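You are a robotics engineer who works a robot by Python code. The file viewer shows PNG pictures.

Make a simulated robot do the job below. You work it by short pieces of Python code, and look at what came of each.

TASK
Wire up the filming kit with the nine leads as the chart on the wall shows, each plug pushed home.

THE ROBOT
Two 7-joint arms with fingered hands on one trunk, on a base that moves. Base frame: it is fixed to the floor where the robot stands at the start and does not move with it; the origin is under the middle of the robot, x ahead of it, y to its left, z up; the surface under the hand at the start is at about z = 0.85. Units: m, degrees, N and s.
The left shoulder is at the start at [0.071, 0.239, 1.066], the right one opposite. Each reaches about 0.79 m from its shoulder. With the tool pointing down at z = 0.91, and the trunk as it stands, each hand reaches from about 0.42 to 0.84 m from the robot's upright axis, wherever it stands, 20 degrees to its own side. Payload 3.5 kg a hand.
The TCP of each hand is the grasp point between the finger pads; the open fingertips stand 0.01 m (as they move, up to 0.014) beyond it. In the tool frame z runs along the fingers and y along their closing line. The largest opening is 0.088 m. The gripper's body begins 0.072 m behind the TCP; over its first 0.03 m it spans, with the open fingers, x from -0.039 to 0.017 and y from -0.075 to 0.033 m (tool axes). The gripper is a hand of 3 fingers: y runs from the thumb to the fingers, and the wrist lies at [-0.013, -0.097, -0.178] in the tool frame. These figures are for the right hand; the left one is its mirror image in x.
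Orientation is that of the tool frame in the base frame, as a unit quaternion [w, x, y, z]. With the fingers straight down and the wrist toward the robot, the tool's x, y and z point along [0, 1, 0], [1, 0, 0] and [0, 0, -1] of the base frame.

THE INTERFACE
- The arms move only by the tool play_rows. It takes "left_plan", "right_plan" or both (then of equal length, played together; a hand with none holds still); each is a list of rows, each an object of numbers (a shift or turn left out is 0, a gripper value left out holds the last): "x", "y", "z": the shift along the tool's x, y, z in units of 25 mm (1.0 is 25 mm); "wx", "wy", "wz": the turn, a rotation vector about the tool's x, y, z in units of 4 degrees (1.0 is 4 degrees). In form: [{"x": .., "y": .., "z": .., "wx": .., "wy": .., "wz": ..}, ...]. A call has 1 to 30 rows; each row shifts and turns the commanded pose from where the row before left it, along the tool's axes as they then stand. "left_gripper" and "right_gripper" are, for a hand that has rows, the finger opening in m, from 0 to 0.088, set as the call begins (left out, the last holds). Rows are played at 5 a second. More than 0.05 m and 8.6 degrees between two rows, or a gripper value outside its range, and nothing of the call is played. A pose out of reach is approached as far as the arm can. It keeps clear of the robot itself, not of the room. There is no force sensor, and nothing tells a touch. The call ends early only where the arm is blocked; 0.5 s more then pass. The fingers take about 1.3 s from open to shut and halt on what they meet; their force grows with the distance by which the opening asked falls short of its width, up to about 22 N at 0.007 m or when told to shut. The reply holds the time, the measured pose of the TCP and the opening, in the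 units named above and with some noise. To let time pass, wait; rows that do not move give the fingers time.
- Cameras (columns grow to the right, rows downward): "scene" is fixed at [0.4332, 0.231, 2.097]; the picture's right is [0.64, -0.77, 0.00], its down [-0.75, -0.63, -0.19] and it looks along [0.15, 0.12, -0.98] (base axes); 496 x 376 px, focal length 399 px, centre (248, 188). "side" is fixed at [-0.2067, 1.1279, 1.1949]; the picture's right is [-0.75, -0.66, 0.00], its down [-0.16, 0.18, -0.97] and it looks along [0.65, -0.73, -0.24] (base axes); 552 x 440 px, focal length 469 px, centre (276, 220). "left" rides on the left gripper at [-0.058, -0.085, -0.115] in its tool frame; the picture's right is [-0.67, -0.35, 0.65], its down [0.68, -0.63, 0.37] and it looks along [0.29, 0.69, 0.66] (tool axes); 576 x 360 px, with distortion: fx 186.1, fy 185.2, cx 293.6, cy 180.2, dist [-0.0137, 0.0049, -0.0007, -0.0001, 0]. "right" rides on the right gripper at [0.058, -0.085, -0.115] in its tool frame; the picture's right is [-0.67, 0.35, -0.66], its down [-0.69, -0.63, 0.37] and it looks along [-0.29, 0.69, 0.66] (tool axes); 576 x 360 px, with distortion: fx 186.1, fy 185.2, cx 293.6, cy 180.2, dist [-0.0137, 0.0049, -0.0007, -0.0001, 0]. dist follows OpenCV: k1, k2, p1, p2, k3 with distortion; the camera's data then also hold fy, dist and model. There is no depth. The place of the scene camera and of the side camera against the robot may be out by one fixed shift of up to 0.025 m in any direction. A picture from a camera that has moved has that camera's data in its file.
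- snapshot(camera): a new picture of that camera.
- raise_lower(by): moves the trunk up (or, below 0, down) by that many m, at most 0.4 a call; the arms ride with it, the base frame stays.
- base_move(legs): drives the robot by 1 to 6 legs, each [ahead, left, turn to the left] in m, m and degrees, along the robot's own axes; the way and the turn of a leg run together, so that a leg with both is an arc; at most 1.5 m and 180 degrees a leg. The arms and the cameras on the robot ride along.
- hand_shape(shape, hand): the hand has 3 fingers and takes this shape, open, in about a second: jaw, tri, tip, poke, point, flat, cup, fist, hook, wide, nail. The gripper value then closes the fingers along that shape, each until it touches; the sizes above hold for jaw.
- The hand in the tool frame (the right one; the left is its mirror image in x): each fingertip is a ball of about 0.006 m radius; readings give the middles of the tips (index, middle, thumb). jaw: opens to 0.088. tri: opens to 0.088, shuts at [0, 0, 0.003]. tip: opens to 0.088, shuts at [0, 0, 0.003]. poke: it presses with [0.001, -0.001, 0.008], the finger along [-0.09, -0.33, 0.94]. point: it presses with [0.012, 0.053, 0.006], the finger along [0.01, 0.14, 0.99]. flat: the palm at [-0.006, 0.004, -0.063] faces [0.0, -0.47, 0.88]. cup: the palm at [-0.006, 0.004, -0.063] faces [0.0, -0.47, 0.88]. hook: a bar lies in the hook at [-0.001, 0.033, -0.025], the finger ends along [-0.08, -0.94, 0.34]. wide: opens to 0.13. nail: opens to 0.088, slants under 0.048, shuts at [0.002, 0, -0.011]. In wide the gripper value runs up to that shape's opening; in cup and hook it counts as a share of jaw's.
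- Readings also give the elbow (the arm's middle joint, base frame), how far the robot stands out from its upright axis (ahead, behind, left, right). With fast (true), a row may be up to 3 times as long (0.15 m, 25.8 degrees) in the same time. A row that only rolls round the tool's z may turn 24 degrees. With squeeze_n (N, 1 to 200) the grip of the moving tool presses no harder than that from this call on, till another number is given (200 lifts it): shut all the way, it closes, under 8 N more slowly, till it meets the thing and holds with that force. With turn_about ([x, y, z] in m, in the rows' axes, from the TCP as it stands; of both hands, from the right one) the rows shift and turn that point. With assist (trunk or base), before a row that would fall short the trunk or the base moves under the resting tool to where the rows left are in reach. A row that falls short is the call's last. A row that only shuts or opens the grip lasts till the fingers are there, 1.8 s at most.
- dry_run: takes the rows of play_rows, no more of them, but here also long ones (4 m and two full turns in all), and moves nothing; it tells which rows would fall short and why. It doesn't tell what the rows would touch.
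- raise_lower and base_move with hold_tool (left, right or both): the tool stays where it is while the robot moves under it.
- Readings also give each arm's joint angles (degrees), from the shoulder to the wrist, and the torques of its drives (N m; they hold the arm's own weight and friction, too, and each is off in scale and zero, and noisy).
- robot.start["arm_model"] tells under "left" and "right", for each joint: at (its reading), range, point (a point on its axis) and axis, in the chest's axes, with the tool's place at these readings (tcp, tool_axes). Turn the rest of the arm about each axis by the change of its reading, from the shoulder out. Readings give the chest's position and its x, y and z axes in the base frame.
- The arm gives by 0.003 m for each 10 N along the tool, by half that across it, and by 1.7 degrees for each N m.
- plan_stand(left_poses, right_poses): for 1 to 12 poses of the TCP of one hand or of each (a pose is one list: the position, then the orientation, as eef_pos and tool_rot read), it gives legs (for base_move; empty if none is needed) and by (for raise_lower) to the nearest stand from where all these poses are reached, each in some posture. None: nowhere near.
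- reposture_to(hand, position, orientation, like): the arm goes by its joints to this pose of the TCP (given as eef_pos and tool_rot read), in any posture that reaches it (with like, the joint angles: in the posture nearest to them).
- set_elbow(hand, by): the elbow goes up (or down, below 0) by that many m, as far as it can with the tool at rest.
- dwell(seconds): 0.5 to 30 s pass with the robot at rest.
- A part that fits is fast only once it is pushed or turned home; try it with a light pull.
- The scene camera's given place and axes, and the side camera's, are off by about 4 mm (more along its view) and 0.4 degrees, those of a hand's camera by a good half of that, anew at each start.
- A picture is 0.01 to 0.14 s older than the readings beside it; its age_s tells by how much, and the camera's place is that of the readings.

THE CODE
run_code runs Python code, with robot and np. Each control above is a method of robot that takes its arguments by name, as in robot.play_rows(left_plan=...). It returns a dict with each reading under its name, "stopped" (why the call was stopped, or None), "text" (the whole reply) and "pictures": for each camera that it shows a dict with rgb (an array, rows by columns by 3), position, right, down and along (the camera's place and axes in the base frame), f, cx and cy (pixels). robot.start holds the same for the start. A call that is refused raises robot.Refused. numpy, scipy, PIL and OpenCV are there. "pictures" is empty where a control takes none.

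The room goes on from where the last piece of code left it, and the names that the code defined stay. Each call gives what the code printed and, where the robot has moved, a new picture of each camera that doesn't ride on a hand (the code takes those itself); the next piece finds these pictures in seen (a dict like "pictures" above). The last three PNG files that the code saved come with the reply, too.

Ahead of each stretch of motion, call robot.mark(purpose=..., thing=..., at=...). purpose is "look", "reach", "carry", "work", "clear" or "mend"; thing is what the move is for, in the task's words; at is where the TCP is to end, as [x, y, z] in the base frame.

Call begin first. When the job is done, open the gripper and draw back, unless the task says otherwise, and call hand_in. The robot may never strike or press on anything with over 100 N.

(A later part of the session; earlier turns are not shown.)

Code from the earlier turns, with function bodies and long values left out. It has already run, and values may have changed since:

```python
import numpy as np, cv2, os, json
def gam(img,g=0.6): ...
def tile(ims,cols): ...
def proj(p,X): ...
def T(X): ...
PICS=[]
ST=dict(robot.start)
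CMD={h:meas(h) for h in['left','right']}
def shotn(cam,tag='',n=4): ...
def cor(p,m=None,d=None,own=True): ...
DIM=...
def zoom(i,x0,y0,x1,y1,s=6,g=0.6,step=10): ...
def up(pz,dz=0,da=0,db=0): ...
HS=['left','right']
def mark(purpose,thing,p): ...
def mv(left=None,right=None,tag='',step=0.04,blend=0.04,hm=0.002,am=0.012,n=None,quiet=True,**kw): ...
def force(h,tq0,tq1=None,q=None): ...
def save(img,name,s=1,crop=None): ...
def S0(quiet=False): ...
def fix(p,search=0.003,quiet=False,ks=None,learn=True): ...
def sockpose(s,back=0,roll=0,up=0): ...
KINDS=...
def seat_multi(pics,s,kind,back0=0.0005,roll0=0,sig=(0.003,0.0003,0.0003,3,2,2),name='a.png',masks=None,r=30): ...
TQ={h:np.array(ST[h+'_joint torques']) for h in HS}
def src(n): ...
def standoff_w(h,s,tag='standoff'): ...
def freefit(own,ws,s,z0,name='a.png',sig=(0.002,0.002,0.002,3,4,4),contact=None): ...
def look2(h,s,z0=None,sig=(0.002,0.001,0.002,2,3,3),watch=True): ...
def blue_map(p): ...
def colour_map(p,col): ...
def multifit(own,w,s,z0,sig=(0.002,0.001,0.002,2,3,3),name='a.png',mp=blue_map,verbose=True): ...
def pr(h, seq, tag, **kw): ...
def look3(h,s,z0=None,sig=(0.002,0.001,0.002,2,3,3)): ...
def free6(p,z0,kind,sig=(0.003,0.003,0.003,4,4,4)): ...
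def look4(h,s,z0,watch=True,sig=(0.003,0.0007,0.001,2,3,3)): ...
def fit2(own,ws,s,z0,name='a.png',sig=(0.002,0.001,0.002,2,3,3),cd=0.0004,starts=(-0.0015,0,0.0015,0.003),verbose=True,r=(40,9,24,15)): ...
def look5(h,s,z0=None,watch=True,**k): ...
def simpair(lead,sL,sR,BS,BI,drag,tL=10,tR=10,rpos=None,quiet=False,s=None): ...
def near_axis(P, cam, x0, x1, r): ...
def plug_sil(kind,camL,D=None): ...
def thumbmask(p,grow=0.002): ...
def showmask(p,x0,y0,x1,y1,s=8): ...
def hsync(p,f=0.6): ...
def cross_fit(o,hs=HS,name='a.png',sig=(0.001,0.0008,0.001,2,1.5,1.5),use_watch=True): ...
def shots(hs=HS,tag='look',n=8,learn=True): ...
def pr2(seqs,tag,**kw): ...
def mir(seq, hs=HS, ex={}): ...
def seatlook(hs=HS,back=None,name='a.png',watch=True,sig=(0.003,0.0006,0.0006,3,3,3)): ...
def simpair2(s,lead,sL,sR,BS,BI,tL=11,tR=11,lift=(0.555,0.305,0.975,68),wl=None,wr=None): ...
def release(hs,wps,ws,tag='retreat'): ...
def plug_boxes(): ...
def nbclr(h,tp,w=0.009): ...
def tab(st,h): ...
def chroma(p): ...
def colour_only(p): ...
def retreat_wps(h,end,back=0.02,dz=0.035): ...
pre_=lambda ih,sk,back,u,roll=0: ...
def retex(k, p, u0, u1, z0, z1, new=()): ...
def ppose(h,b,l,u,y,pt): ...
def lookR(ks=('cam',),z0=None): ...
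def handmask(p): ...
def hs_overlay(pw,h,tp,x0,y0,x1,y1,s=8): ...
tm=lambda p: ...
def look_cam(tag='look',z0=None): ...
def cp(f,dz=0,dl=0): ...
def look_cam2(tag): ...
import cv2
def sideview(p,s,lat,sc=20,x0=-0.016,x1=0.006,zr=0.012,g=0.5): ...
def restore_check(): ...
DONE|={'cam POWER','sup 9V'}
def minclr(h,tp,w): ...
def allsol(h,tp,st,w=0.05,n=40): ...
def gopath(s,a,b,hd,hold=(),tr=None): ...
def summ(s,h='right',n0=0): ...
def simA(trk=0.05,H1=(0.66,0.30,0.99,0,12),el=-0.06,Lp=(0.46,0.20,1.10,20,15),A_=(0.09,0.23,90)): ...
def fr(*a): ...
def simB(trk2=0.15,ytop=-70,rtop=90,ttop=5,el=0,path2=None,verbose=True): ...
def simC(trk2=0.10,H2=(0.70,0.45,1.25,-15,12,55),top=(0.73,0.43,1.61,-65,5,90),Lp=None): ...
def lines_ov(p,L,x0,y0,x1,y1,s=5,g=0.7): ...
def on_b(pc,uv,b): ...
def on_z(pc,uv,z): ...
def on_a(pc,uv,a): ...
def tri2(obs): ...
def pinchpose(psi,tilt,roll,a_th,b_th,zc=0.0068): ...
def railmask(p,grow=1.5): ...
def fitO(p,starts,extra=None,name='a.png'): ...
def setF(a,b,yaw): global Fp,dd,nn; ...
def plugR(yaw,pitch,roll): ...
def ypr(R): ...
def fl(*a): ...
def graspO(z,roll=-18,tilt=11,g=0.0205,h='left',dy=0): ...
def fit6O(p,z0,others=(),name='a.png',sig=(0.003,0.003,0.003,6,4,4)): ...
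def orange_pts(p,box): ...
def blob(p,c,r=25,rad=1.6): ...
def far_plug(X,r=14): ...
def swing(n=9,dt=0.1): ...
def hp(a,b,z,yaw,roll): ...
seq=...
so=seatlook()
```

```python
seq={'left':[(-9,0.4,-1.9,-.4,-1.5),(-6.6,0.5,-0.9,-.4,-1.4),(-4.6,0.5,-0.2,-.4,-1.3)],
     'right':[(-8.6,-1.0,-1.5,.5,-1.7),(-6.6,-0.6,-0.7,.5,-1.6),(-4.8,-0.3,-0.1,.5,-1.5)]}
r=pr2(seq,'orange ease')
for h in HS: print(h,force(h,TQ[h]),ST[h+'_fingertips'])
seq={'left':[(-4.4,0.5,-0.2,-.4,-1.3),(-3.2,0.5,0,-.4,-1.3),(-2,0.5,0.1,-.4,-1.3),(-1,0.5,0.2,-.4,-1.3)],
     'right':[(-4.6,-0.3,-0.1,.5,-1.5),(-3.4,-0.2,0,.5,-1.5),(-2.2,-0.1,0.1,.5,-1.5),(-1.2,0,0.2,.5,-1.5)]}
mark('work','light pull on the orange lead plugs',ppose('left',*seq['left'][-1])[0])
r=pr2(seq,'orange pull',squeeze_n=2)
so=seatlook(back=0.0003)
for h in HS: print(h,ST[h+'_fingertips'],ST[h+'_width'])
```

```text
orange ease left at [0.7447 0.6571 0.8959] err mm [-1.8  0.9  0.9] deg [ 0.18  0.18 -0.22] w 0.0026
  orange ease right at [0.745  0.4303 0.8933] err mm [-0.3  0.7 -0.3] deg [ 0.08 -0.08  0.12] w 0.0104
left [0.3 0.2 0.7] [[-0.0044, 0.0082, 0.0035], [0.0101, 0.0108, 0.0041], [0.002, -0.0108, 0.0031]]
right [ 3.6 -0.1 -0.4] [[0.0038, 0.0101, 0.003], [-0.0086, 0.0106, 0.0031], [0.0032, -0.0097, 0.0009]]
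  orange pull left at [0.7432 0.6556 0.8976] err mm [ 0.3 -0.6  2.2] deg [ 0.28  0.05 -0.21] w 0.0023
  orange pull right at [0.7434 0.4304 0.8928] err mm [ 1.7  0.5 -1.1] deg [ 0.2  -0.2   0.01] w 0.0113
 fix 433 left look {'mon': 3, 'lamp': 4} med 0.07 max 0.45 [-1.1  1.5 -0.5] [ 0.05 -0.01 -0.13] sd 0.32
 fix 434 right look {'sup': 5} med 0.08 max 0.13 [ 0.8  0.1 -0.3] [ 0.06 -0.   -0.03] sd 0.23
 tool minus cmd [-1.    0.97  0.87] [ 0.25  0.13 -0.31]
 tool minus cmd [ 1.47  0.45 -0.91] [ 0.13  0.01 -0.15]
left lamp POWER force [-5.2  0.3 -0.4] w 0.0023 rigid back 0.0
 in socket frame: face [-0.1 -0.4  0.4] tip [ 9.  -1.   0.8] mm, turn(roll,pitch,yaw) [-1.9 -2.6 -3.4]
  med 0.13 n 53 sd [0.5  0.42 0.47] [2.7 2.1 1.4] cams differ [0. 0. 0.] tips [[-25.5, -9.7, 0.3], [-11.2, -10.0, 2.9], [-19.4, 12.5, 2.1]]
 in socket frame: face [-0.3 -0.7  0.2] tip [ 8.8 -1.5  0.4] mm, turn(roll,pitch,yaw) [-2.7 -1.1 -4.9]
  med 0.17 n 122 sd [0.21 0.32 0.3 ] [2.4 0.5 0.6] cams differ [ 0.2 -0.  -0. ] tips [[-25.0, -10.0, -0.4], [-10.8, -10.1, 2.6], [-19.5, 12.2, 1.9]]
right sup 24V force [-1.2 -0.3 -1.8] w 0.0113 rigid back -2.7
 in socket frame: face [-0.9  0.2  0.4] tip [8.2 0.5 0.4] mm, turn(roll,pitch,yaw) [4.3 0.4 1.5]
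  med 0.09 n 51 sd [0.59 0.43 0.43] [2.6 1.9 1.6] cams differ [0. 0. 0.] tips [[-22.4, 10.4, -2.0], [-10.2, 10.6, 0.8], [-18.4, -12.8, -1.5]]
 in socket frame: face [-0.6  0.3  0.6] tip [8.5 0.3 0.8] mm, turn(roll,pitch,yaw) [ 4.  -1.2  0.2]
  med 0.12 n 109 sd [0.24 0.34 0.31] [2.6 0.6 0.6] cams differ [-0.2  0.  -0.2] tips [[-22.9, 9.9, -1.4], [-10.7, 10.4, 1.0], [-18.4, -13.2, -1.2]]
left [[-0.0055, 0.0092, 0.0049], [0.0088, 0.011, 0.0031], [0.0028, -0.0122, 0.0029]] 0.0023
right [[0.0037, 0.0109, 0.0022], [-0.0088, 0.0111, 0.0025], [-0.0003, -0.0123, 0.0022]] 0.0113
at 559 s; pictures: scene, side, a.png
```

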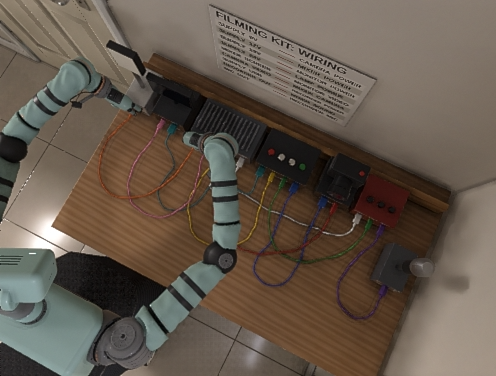

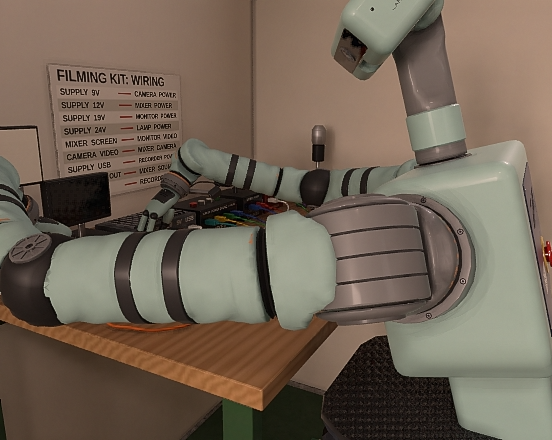

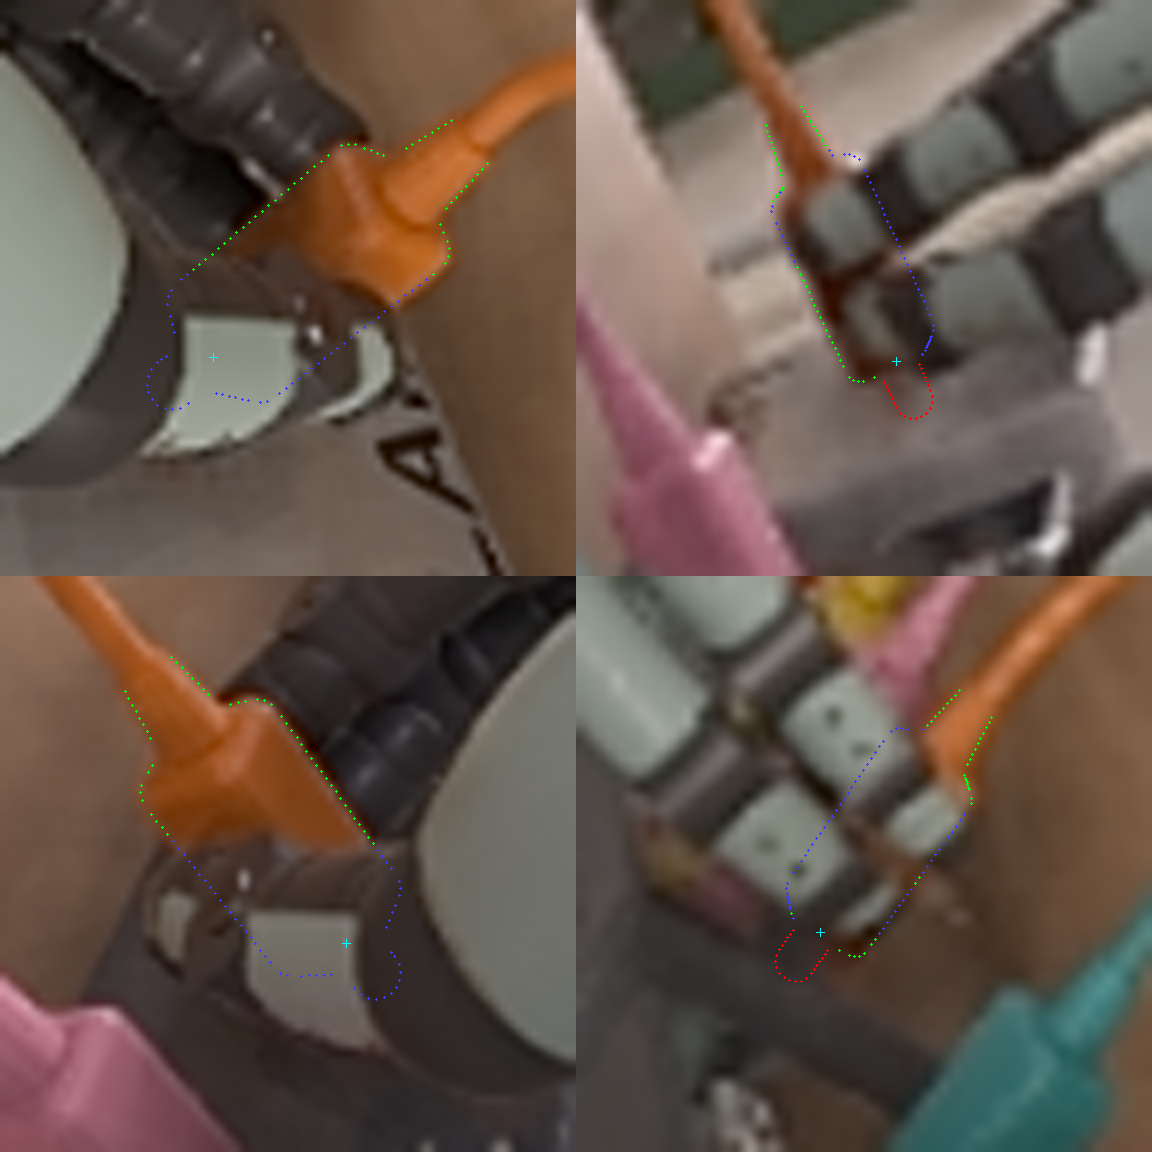

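```python
for n in ['safe','summ','S0','seat_multi','gopath','clr','faceview','up']:
    try: src(n)
    except Exception as e: print(n,e)
for h in HS: print(h,np.round(T(CMD[h][0]),4),nbclr(h,CMD[h],0.017),nbclr(h,CMD[h],0.024))
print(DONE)
```

```text
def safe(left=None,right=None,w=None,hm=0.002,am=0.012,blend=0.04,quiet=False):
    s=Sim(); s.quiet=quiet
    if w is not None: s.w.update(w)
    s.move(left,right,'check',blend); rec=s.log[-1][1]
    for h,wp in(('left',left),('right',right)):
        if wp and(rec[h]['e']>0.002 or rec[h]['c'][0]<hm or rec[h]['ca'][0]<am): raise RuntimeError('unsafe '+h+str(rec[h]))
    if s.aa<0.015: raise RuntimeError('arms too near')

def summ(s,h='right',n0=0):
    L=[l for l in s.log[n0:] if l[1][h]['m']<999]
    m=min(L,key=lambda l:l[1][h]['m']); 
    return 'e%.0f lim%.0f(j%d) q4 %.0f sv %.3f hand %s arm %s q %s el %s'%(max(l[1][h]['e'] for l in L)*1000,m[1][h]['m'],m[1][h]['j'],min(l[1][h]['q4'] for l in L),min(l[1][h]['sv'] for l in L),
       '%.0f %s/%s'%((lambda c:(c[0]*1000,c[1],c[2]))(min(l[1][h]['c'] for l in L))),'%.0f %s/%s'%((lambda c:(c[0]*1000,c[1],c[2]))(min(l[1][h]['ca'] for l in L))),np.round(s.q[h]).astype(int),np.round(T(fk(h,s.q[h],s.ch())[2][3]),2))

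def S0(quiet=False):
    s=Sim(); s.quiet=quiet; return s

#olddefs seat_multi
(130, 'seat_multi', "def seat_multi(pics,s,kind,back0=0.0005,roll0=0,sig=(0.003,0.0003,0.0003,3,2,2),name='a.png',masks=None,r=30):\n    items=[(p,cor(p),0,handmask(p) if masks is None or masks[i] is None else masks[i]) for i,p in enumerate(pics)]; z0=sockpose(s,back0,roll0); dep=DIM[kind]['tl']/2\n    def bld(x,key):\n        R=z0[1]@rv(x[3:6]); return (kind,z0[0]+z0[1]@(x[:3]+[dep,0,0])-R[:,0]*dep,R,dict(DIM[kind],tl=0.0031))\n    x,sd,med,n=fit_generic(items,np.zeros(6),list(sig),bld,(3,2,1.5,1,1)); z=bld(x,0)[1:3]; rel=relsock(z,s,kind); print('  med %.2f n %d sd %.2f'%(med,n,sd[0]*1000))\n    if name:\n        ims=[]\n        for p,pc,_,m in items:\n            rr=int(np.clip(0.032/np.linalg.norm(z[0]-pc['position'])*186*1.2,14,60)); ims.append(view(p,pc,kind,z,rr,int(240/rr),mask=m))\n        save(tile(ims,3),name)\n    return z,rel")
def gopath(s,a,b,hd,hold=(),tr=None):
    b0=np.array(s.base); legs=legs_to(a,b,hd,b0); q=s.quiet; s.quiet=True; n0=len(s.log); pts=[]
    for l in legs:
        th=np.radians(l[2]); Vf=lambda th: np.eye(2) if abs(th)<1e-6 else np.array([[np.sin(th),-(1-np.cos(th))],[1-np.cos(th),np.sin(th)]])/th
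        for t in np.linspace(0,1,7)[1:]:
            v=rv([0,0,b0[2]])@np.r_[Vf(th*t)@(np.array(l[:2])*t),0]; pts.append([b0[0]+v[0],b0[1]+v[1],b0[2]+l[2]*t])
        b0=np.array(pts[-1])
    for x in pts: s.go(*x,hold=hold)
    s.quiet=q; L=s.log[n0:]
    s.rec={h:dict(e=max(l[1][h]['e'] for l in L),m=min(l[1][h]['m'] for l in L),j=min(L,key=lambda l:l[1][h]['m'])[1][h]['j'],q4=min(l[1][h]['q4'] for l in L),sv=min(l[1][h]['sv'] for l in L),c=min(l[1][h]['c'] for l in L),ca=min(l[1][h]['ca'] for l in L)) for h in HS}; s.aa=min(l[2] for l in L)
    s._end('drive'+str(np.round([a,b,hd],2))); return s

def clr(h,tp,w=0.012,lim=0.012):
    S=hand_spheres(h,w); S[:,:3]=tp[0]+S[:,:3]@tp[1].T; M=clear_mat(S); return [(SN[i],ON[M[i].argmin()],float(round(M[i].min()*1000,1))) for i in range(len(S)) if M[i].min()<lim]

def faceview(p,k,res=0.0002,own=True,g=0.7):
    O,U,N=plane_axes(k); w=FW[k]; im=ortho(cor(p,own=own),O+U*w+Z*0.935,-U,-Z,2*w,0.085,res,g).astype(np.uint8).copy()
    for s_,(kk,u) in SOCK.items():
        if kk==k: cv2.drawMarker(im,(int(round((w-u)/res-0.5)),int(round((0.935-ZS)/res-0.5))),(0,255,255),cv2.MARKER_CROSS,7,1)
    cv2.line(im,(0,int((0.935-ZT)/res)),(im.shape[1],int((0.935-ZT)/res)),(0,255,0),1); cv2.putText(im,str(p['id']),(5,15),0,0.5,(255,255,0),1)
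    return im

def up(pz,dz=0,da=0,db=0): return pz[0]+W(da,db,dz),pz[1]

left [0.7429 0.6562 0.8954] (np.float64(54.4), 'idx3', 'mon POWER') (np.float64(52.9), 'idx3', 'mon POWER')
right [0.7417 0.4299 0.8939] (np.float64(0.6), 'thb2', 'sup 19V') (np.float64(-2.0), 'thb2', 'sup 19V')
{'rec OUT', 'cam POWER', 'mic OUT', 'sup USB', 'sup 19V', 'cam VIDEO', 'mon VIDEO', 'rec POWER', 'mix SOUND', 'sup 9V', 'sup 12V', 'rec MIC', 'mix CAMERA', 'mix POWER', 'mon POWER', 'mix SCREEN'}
at 559 s; pictures: none, as the robot has not moved
```

```python
ends={'left':up(CMD['left'],0.06,-0.055,0.0),'right':up(CMD['right'],0.06,-0.055,0.0)}
wps={h:retreat_wps(h,ends[h]) for h in HS}
wps['right']=[up(CMD['right'],0.012,-0.002,0.001),up(CMD['right'],0.035,-0.02,0.001),ends['right']]
s=S0(); s.w.update({'left':0.024,'right':0.016}); s.move(wps['left'],wps['right'],'ret',0.015)
for h in HS: print(h,summ(s,h))
print([nbclr('right',p,0.016) for p in [CMD['right']]+wps['right']])
fin={h:up(ends[h],0.05,-0.10) for h in HS}
s.w.update({'left':0.088,'right':0.088}); n0=len(s.log); s.move([fin['left']],[fin['right']],'fin',0.015)
for h in HS: print(h,summ(s,h,n0))
```

```text
ret | arms apart 140
   l lim 30(j5) q4 57 sv 0.070 hand 7 mid2/lamp arm 38 flange/lampp q [ 87  52 -41  76 134 -96 -19] el [0.45 0.91 1.03]
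   r lim 37(j5) q4 64 sv 0.077 hand 11 mid2/sup arm 65 flange/sup q [ 86  50 -41  81 127 -88 -25] el [0.44 0.15 1.02]
left e0 lim30(j5) q4 57 sv 0.070 hand 7 mid2/lamp arm 38 flange/lampp q [ 87  52 -41  76 134 -96 -19] el [0.45 0.91 1.03]
right e0 lim37(j5) q4 64 sv 0.077 hand 11 mid2/sup arm 65 flange/sup q [ 86  50 -41  81 127 -88 -25] el [0.44 0.15 1.02]
[(np.float64(1.0), 'thb2', 'sup 19V'), (np.float64(11.3), 'thb2', 'sup 19V'), (np.float64(27.6), 'thb', 'sup 19V'), (np.float64(64.9), 'thb', 'sup 19V')]
fin | arms apart 108
   l lim 25(j5) q4 81 sv 0.093 hand 85 mid/lamp arm 103 flange/lampp q [ 86  66 -38 102 139 -92  -4] el [0.41 0.97 1.06]
   r lim 33(j5) q4 86 sv 0.096 hand 88 thb/sup arm 102 elbow/table q [ 86  63 -39 106 131 -86  -8] el [0.41 0.1  1.05]
left e0 lim25(j5) q4 81 sv 0.093 hand 85 mid/lamp arm 103 flange/lampp q [ 86  66 -38 102 139 -92  -4] el [0.41 0.97 1.06]
right e0 lim33(j5) q4 86 sv 0.096 hand 88 thb/sup arm 102 elbow/table q [ 86  63 -39 106 131 -86  -8] el [0.41 0.1  1.05]
at 559 s; pictures: none, as the robot has not moved
```

```python
mark('clear','orange lead plugs',ends['left'][0])
r=release(HS,wps,{'left':0.024,'right':0.016})
o=shots(learn=False)
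zl,rl=seat_multi([o['left']],'lamp POWER','dc',sig=(0.003,0.0004,0.0004,5,3,3),name='a.png')
zr,rr=seat_multi([o['right']],'sup 24V','dc',sig=(0.003,0.0004,0.0004,5,3,3),name='b.png')
save(tile([cv2.resize(gam(o[h],0.7),None,fx=2,fy=2,interpolation=cv2.INTER_CUBIC) for h in HS],1),'c.png')
```

```text
check | arms apart 140
   l lim 30(j5) q4 57 sv 0.070 hand 7 mid2/lamp arm 38 flange/lampp q [ 87  52 -41  76 134 -96 -19] el [0.45 0.91 1.03]
   r lim 37(j5) q4 64 sv 0.077 hand 11 mid2/sup arm 65 flange/sup q [ 86  50 -41  81 127 -88 -25] el [0.44 0.15 1.02]
  retreat left at [0.6871 0.6574 0.9552] err mm [-0.8  1.1 -0.2] deg [ 0.29  0.05 -0.33] w 0.0244
  retreat right at [0.6857 0.4313 0.9527] err mm [-1.   1.3 -1.2] deg [ 0.12 -0.07 -0.22] w 0.0146
 fix 435 left look {'lamp': 8} med 0.03 max 0.09 [ 0.9  1.6 -2.1] [0.03 0.02 0.03] sd 0.50
 fix 436 right look {'sup': 8} med 0.08 max 0.16 [-0.7 -0.2  0.5] [ 0.05  0.01 -0.01] sd 0.31
 tool minus cmd [-1.43  0.69 -1.14] [ 0.24 -0.06 -0.2 ]
 tool minus cmd [-0.87  0.41 -1.03] [ 0.07 -0.13 -0.09]
 in socket frame: face [-0.3  0.2  0. ] tip [ 8.8 -0.3 -0. ] mm, turn(roll,pitch,yaw) [ 0.2  0.2 -3.3]
  med 0.08 n 43 sd 0.59
 in socket frame: face [-0.8  0.1  0.4] tip [8.3 0.1 0.3] mm, turn(roll,pitch,yaw) [-3.9  0.1  0.2]
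  med 0.21 n 95 sd 0.53
at 562 s; pictures: scene, side, a.png, b.png, c.png
```

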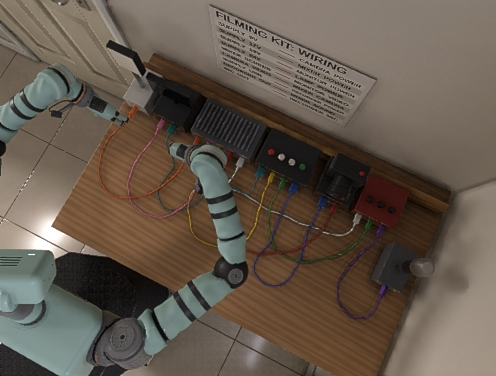

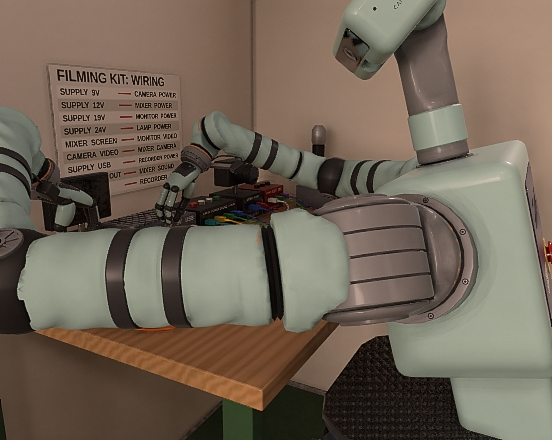

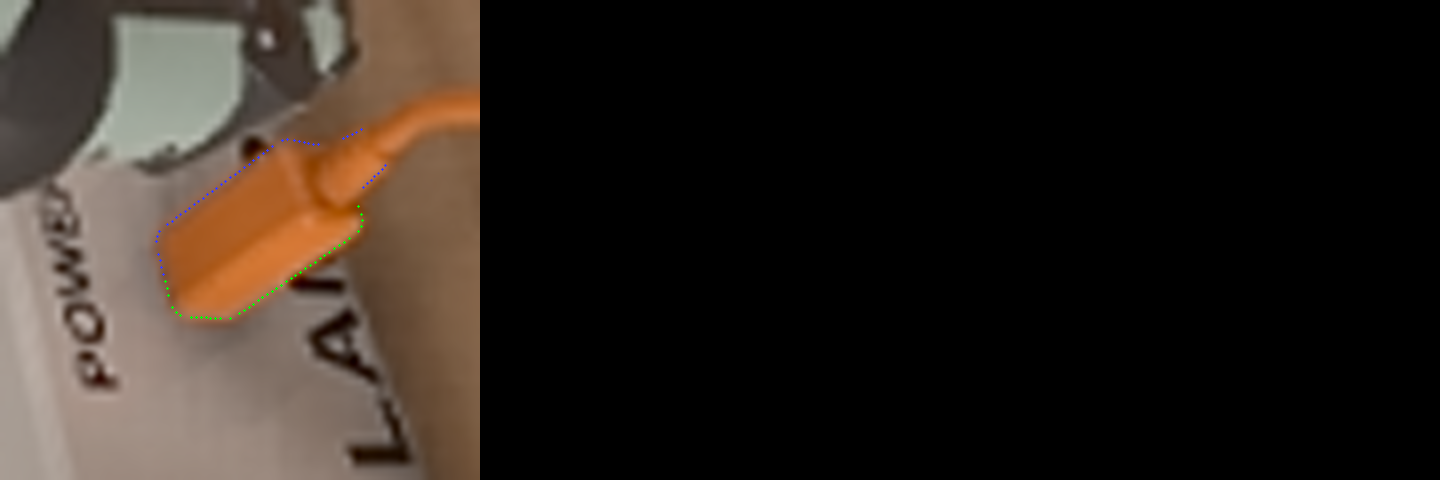

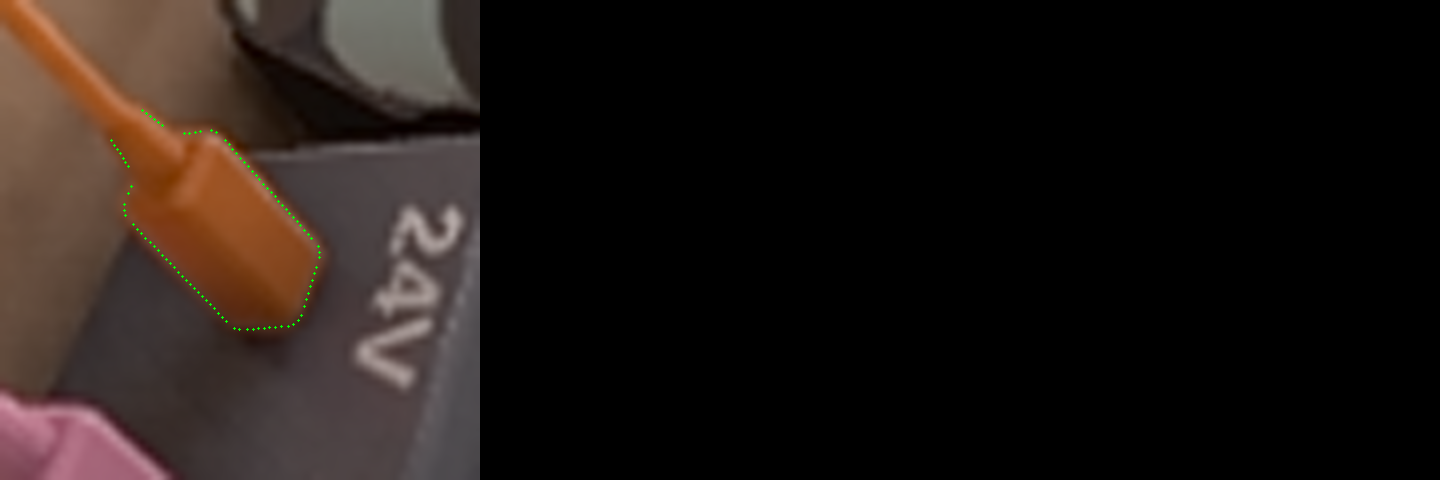

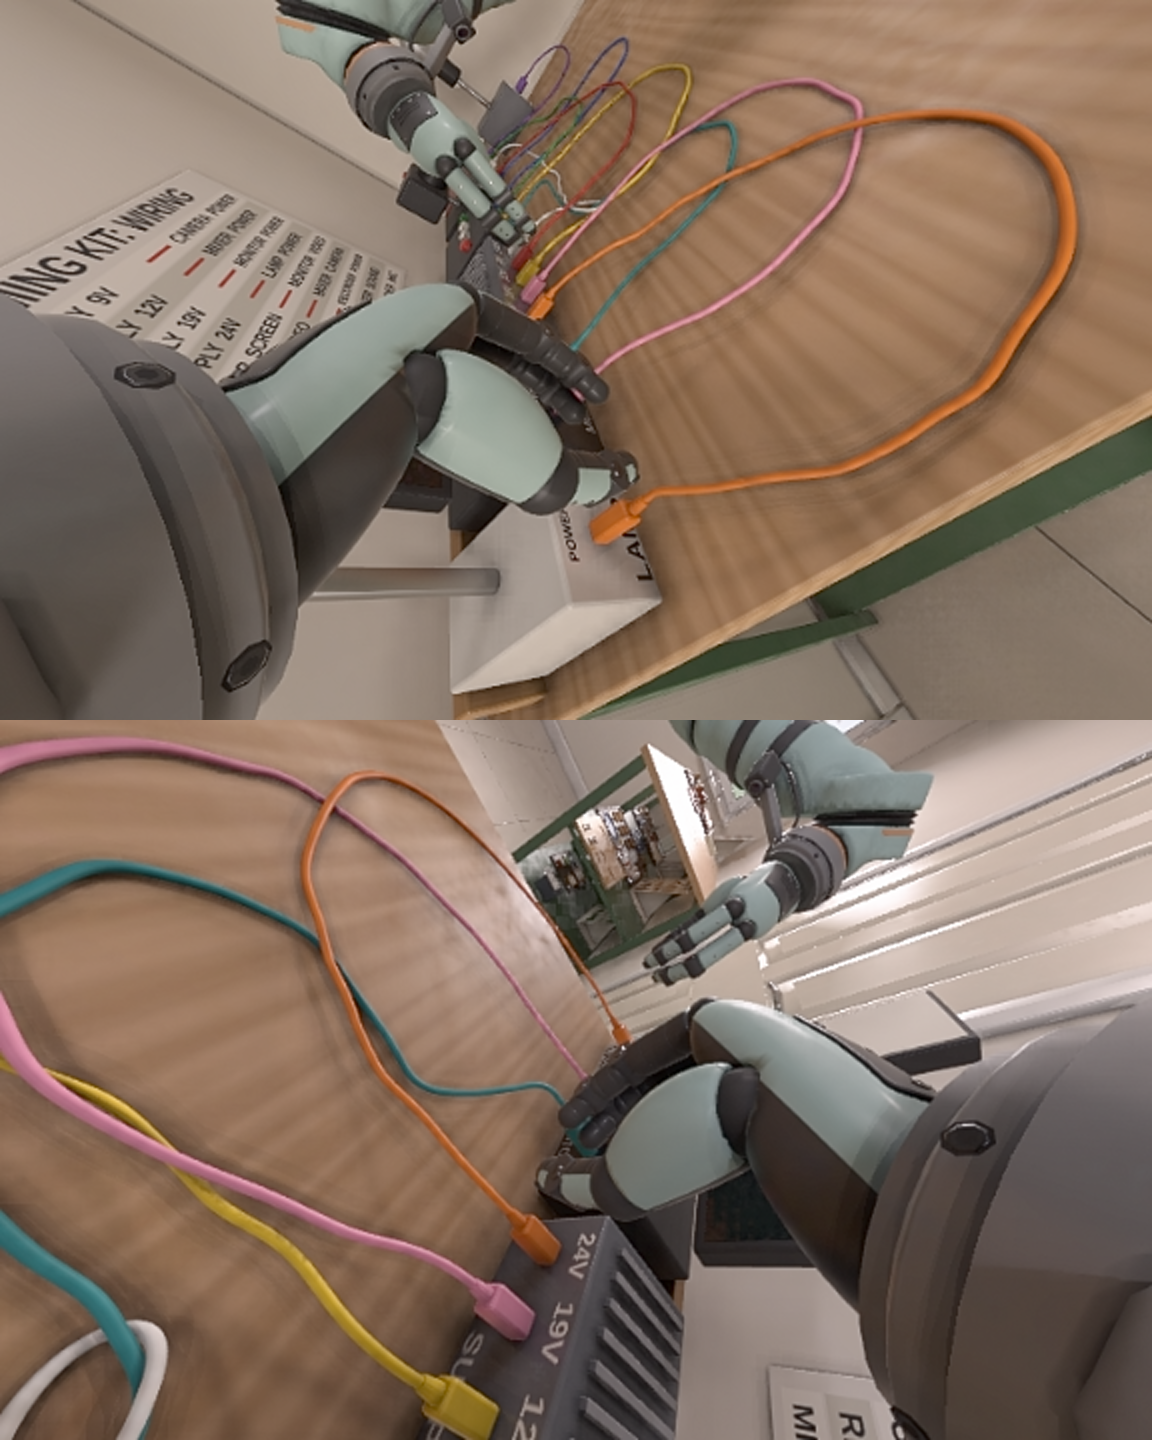

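```python
zero=np.zeros((360,576),bool)
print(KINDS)
for s_ in ['sup 24V','sup 19V','sup 12V']:
    print(s_); 
    try: seat_multi([o['right']],s_,KINDS[s_],masks=[zero],sig=(0.003,0.0004,0.0004,5,3,3),name='b.png' if s_=='sup 19V' else None)
    except Exception as e: print(e)
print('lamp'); seat_multi([o['left']],'lamp POWER','dc',masks=[zero],sig=(0.003,0.0004,0.0004,5,3,3),name='a.png')
src('fit_generic'); src('cor'); src('relsock')
```

```text
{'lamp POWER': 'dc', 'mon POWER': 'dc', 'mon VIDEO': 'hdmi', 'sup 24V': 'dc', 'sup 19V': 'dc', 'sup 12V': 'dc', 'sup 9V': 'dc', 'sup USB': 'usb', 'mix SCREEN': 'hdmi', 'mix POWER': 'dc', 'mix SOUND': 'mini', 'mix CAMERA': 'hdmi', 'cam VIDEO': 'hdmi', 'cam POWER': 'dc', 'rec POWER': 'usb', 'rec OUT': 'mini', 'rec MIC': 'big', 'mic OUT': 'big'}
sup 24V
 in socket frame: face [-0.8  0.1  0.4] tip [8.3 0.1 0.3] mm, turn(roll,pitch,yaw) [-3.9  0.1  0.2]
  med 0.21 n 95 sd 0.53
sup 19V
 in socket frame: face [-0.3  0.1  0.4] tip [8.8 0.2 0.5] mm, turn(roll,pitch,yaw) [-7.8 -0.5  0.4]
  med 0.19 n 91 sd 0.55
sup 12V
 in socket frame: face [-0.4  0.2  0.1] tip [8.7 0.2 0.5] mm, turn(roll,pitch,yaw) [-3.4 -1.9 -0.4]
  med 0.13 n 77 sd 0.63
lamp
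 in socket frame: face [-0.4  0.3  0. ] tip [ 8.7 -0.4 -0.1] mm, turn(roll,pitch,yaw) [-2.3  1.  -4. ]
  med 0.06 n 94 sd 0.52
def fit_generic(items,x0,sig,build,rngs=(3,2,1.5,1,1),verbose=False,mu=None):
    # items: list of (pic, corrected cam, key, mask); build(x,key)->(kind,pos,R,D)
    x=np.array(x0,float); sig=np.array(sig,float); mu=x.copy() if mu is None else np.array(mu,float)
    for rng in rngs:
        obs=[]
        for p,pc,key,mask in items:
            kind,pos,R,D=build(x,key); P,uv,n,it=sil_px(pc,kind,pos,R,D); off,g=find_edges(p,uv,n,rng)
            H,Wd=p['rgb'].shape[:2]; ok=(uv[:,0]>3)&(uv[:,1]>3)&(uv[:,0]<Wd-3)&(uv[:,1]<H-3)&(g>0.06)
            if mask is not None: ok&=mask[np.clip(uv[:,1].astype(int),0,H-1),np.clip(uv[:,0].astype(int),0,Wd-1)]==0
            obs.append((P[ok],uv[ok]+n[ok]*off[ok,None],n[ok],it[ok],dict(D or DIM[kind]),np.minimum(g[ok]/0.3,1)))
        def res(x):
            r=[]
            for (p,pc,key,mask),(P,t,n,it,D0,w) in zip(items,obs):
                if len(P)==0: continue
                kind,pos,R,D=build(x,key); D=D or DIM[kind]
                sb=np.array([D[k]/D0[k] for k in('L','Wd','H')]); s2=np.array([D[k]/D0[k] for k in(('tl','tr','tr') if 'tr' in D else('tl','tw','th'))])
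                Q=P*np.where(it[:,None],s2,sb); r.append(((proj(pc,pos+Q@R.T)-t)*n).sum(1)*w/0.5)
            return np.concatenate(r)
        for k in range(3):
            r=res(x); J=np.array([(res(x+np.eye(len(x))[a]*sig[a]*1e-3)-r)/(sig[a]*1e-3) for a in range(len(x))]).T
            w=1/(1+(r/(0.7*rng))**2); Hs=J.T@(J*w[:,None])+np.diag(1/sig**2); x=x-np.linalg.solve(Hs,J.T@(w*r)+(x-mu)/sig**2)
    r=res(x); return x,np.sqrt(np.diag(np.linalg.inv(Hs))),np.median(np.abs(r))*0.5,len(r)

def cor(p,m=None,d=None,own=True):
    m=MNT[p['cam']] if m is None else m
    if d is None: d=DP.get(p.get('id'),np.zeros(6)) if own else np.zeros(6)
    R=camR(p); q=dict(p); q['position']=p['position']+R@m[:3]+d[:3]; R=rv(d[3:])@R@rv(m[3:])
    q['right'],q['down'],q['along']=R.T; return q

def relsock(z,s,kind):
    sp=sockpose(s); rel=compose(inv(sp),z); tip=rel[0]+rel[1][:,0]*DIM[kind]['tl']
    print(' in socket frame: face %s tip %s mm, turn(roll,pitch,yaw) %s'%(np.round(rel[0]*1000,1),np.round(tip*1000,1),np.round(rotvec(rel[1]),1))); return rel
at 562 s; pictures: b.png, a.png
```

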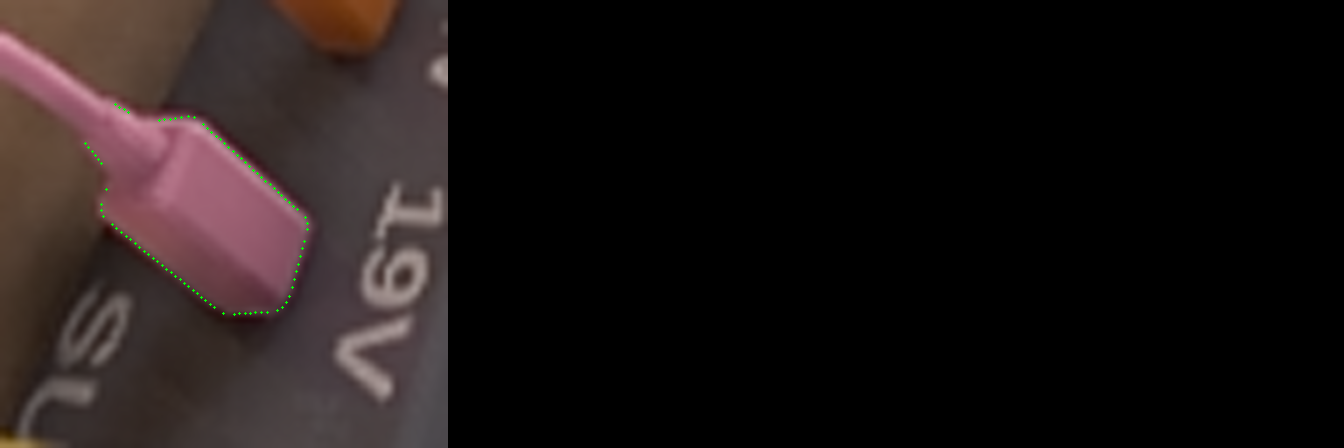

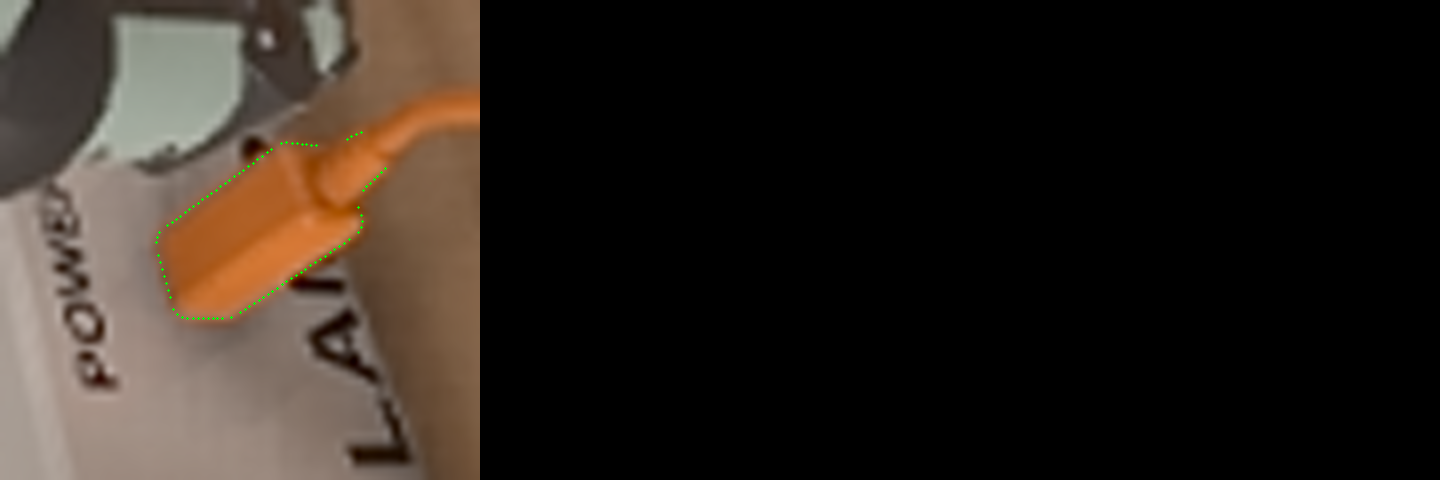

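```python
o2={h:fix(shotn(h,'look',24),learn=False) for h in HS}
def frontmask(p,s_,frac=0.45):
    pc=cor(p); sp=sockpose(s_); D=DIM[KINDS[s_]]
    pts=np.array([[x,y,z] for x in(0.004,-D['L']*frac) for y in(-0.009,0.009) for z in(-0.009,0.009)])
    uv=proj(pc,sp[0]+pts@sp[1].T); m=np.zeros((360,576),np.uint8); cv2.fillConvexPoly(m,cv2.convexHull(np.round(uv).astype(np.int32)),1); return m>0
for s_ in ['sup 24V','sup 19V','sup 12V']:
    print(s_)
    seat_multi([o2['right']],s_,'dc',masks=[zero],sig=(0.003,0.0003,0.0003,6,1.5,1.5),name=None)
    seat_multi([o2['right']],s_,'dc',masks=[frontmask(o2['right'],s_,0.25)],sig=(0.003,0.0003,0.0003,6,1.5,1.5),name=None)
    seat_multi([o2['right'],o2['left']],s_,'dc',masks=[zero,zero],sig=(0.003,0.0003,0.0003,6,1.5,1.5),name={'sup 24V':'a.png','sup 19V':'b.png'}.get(s_))
uv=proj(cor(o2['right']),sockpose('sup 24V')[0][None])[0]; x,y=int(uv[0]),int(uv[1])
save(zoom(o2['right'],x-50,y-30,x+30,y+60,s=11,g=0.5),'c.png')
```

```text
fix 437 left look {'lamp': 8} med 0.03 max 0.09 [ 0.9  1.6 -2.1] [0.03 0.02 0.03] sd 0.50
 fix 438 right look {'sup': 8} med 0.08 max 0.16 [-0.7 -0.2  0.4] [ 0.05  0.01 -0.01] sd 0.31
sup 24V
 in socket frame: face [-0.7  0.1  0.2] tip [8.4 0.1 0.2] mm, turn(roll,pitch,yaw) [-4.2  0.   0.1]
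  med 0.22 n 95 sd 0.41
 in socket frame: face [-1.3 -0.   0.2] tip [7.8 0.1 0. ] mm, turn(roll,pitch,yaw) [-5.7  0.7  0.4]
  med 0.17 n 58 sd 0.61
 in socket frame: face [-0.1  0.3 -0.2] tip [ 9.   0.2 -0.1] mm, turn(roll,pitch,yaw) [-1.3 -1.1 -0.8]
  med 0.27 n 195 sd 0.19
sup 19V
 in socket frame: face [-0.2  0.1  0.2] tip [8.9 0.2 0.3] mm, turn(roll,pitch,yaw) [-8.3 -0.3  0.4]
  med 0.19 n 91 sd 0.43
 in socket frame: face [-1.   0.1  0.2] tip [8.1 0.2 0.1] mm, turn(roll,pitch,yaw) [-7.7  0.7  0.7]
  med 0.18 n 50 sd 0.64
 in socket frame: face [ 0.   0.2 -0.1] tip [9.1 0.3 0.1] mm, turn(roll,pitch,yaw) [-8.7 -1.1 -0. ]
  med 0.17 n 198 sd 0.17
sup 12V
 in socket frame: face [-0.6  0.2  0.1] tip [8.5 0.2 0.3] mm, turn(roll,pitch,yaw) [-3.2 -0.8 -0.3]
  med 0.16 n 77 sd 0.47
 in socket frame: face [-1.4  0.2  0.1] tip [7.7 0.2 0. ] mm, turn(roll,pitch,yaw) [-3.2  0.3 -0.1]
  med 0.14 n 49 sd 0.59
 in socket frame: face [-0.   0.3 -0.2] tip [9.1 0.2 0.2] mm, turn(roll,pitch,yaw) [-3.6 -2.4 -0.6]
  med 0.13 n 179 sd 0.17
at 562 s; pictures: a.png, b.png, c.png
```

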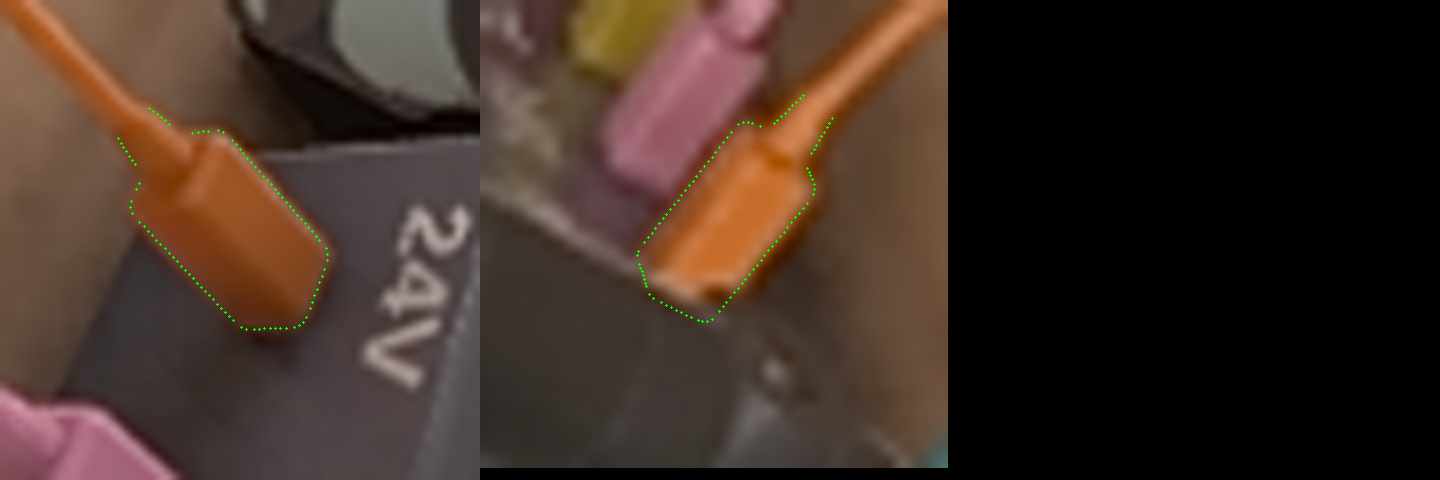

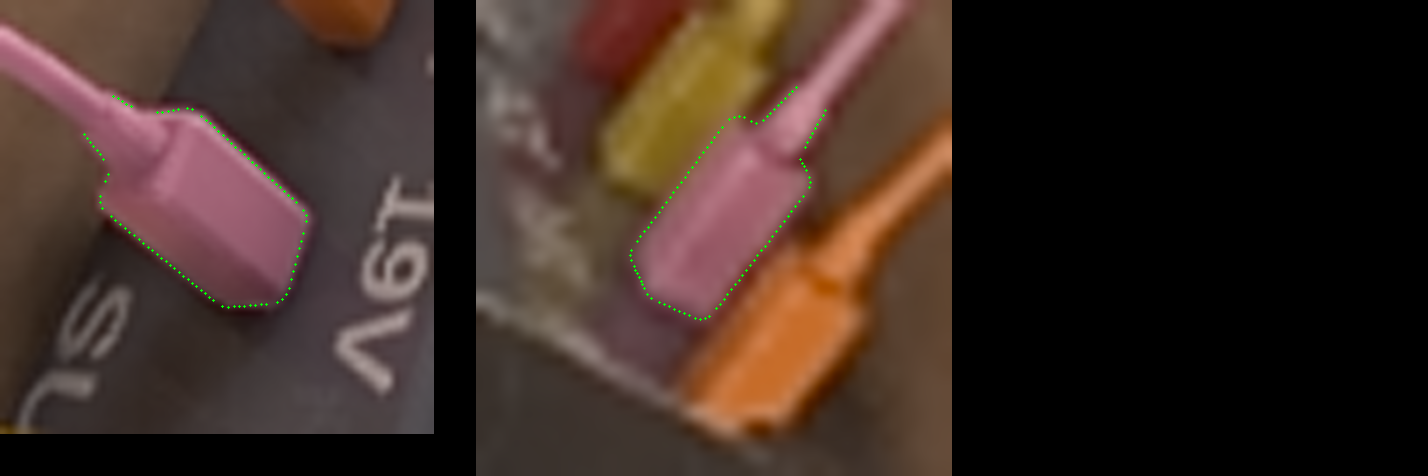

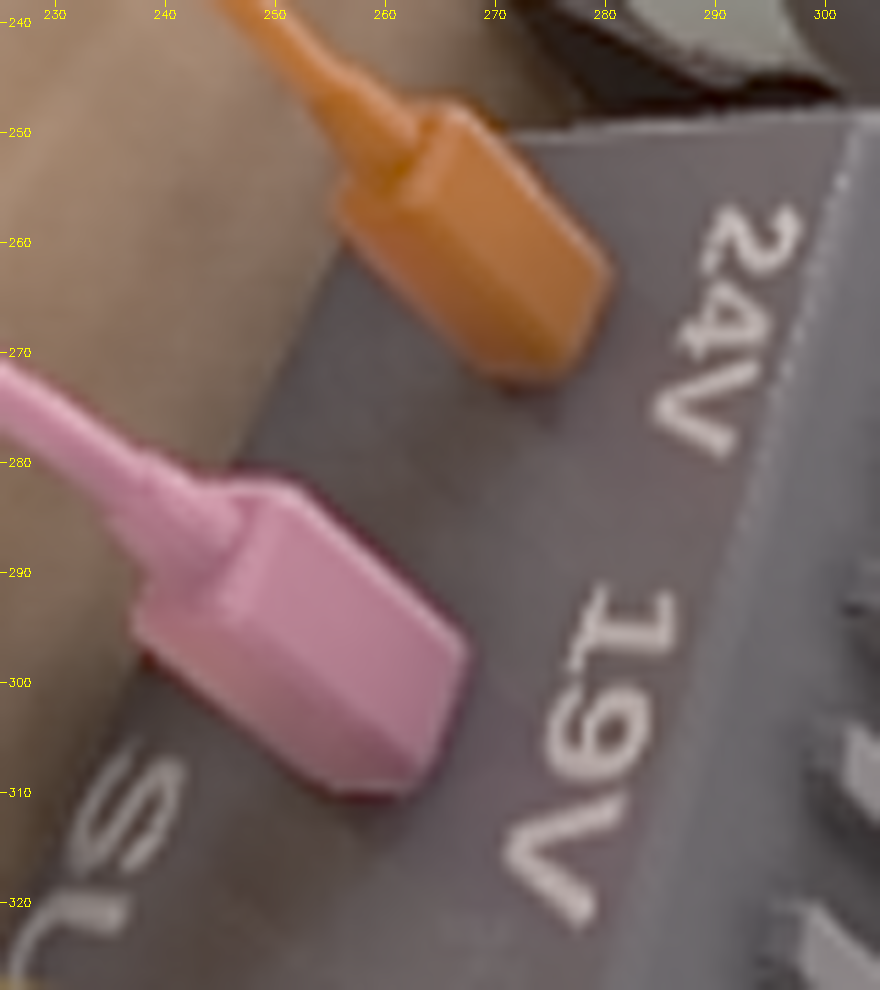

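```python
DONE|={'lamp POWER','sup 24V'}
fin={'left':up(CMD['left'],0.07,-0.13,0.0),'right':up(CMD['right'],0.07,-0.13,-0.01)}
s=S0(); s.w.update({'left':0.088,'right':0.088}); s.move([fin['left']],[fin['right']],'fin',0.015)
ok=all(s.log[-1][1][h]['c'][0]>0.02 and s.log[-1][1][h]['e']<0.002 for h in HS); print(ok)
if ok:
    mark('clear','hands clear of the filming kit',fin['left'][0])
    r=mv([fin['left']],[fin['right']],'draw back',left_gripper=0.088,right_gripper=0.088)
    o3={h:fix(shotn(h,'look',24),learn=False) for h in HS}
    save(tile([cv2.resize(gam(o3[h],0.7),None,fx=2,fy=2,interpolation=cv2.INTER_CUBIC) for h in HS],1),'c.png')
from collections import Counter
print(Counter(p['cam'] for p in (PICS.values() if isinstance(PICS,dict) else PICS)))
```

```text
fin | arms apart 109
   l lim 23(j5) q4 81 sv 0.093 hand 85 mid/lamp arm 102 flange/lampp q [ 87  69 -36 108 141 -92   1] el [0.4  0.98 1.07]
   r lim 29(j5) q4 85 sv 0.095 hand 88 thb/sup arm 101 elbow/table q [ 87  67 -36 111 135 -86  -5] el [0.4  0.09 1.06]
True
  draw back left at [0.5575 0.6574 1.0275] err mm [-0.4  1.1  2.1] deg [ 0.29  0.17 -0.22] w 0.0826
  draw back right at [0.5557 0.4206 1.0195] err mm [-0.9  0.7 -4.4] deg [-0.01  0.05  0.  ] w 0.0803
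 fix 439 left look {'lamp': 14} med 0.10 max 0.46 [ 0.8  0.7 -0.3] [ 0.05 -0.08 -0.02] sd 0.59
 fix 440 right look {'sup': 8} med 0.08 max 0.12 [-0.6 -0.4  0.1] [ 0.02  0.02 -0.02] sd 0.53
Counter({'right': 207, 'left': 196, 'scene': 26, 'side': 12})
at 565 s; pictures: scene, side, c.png
```

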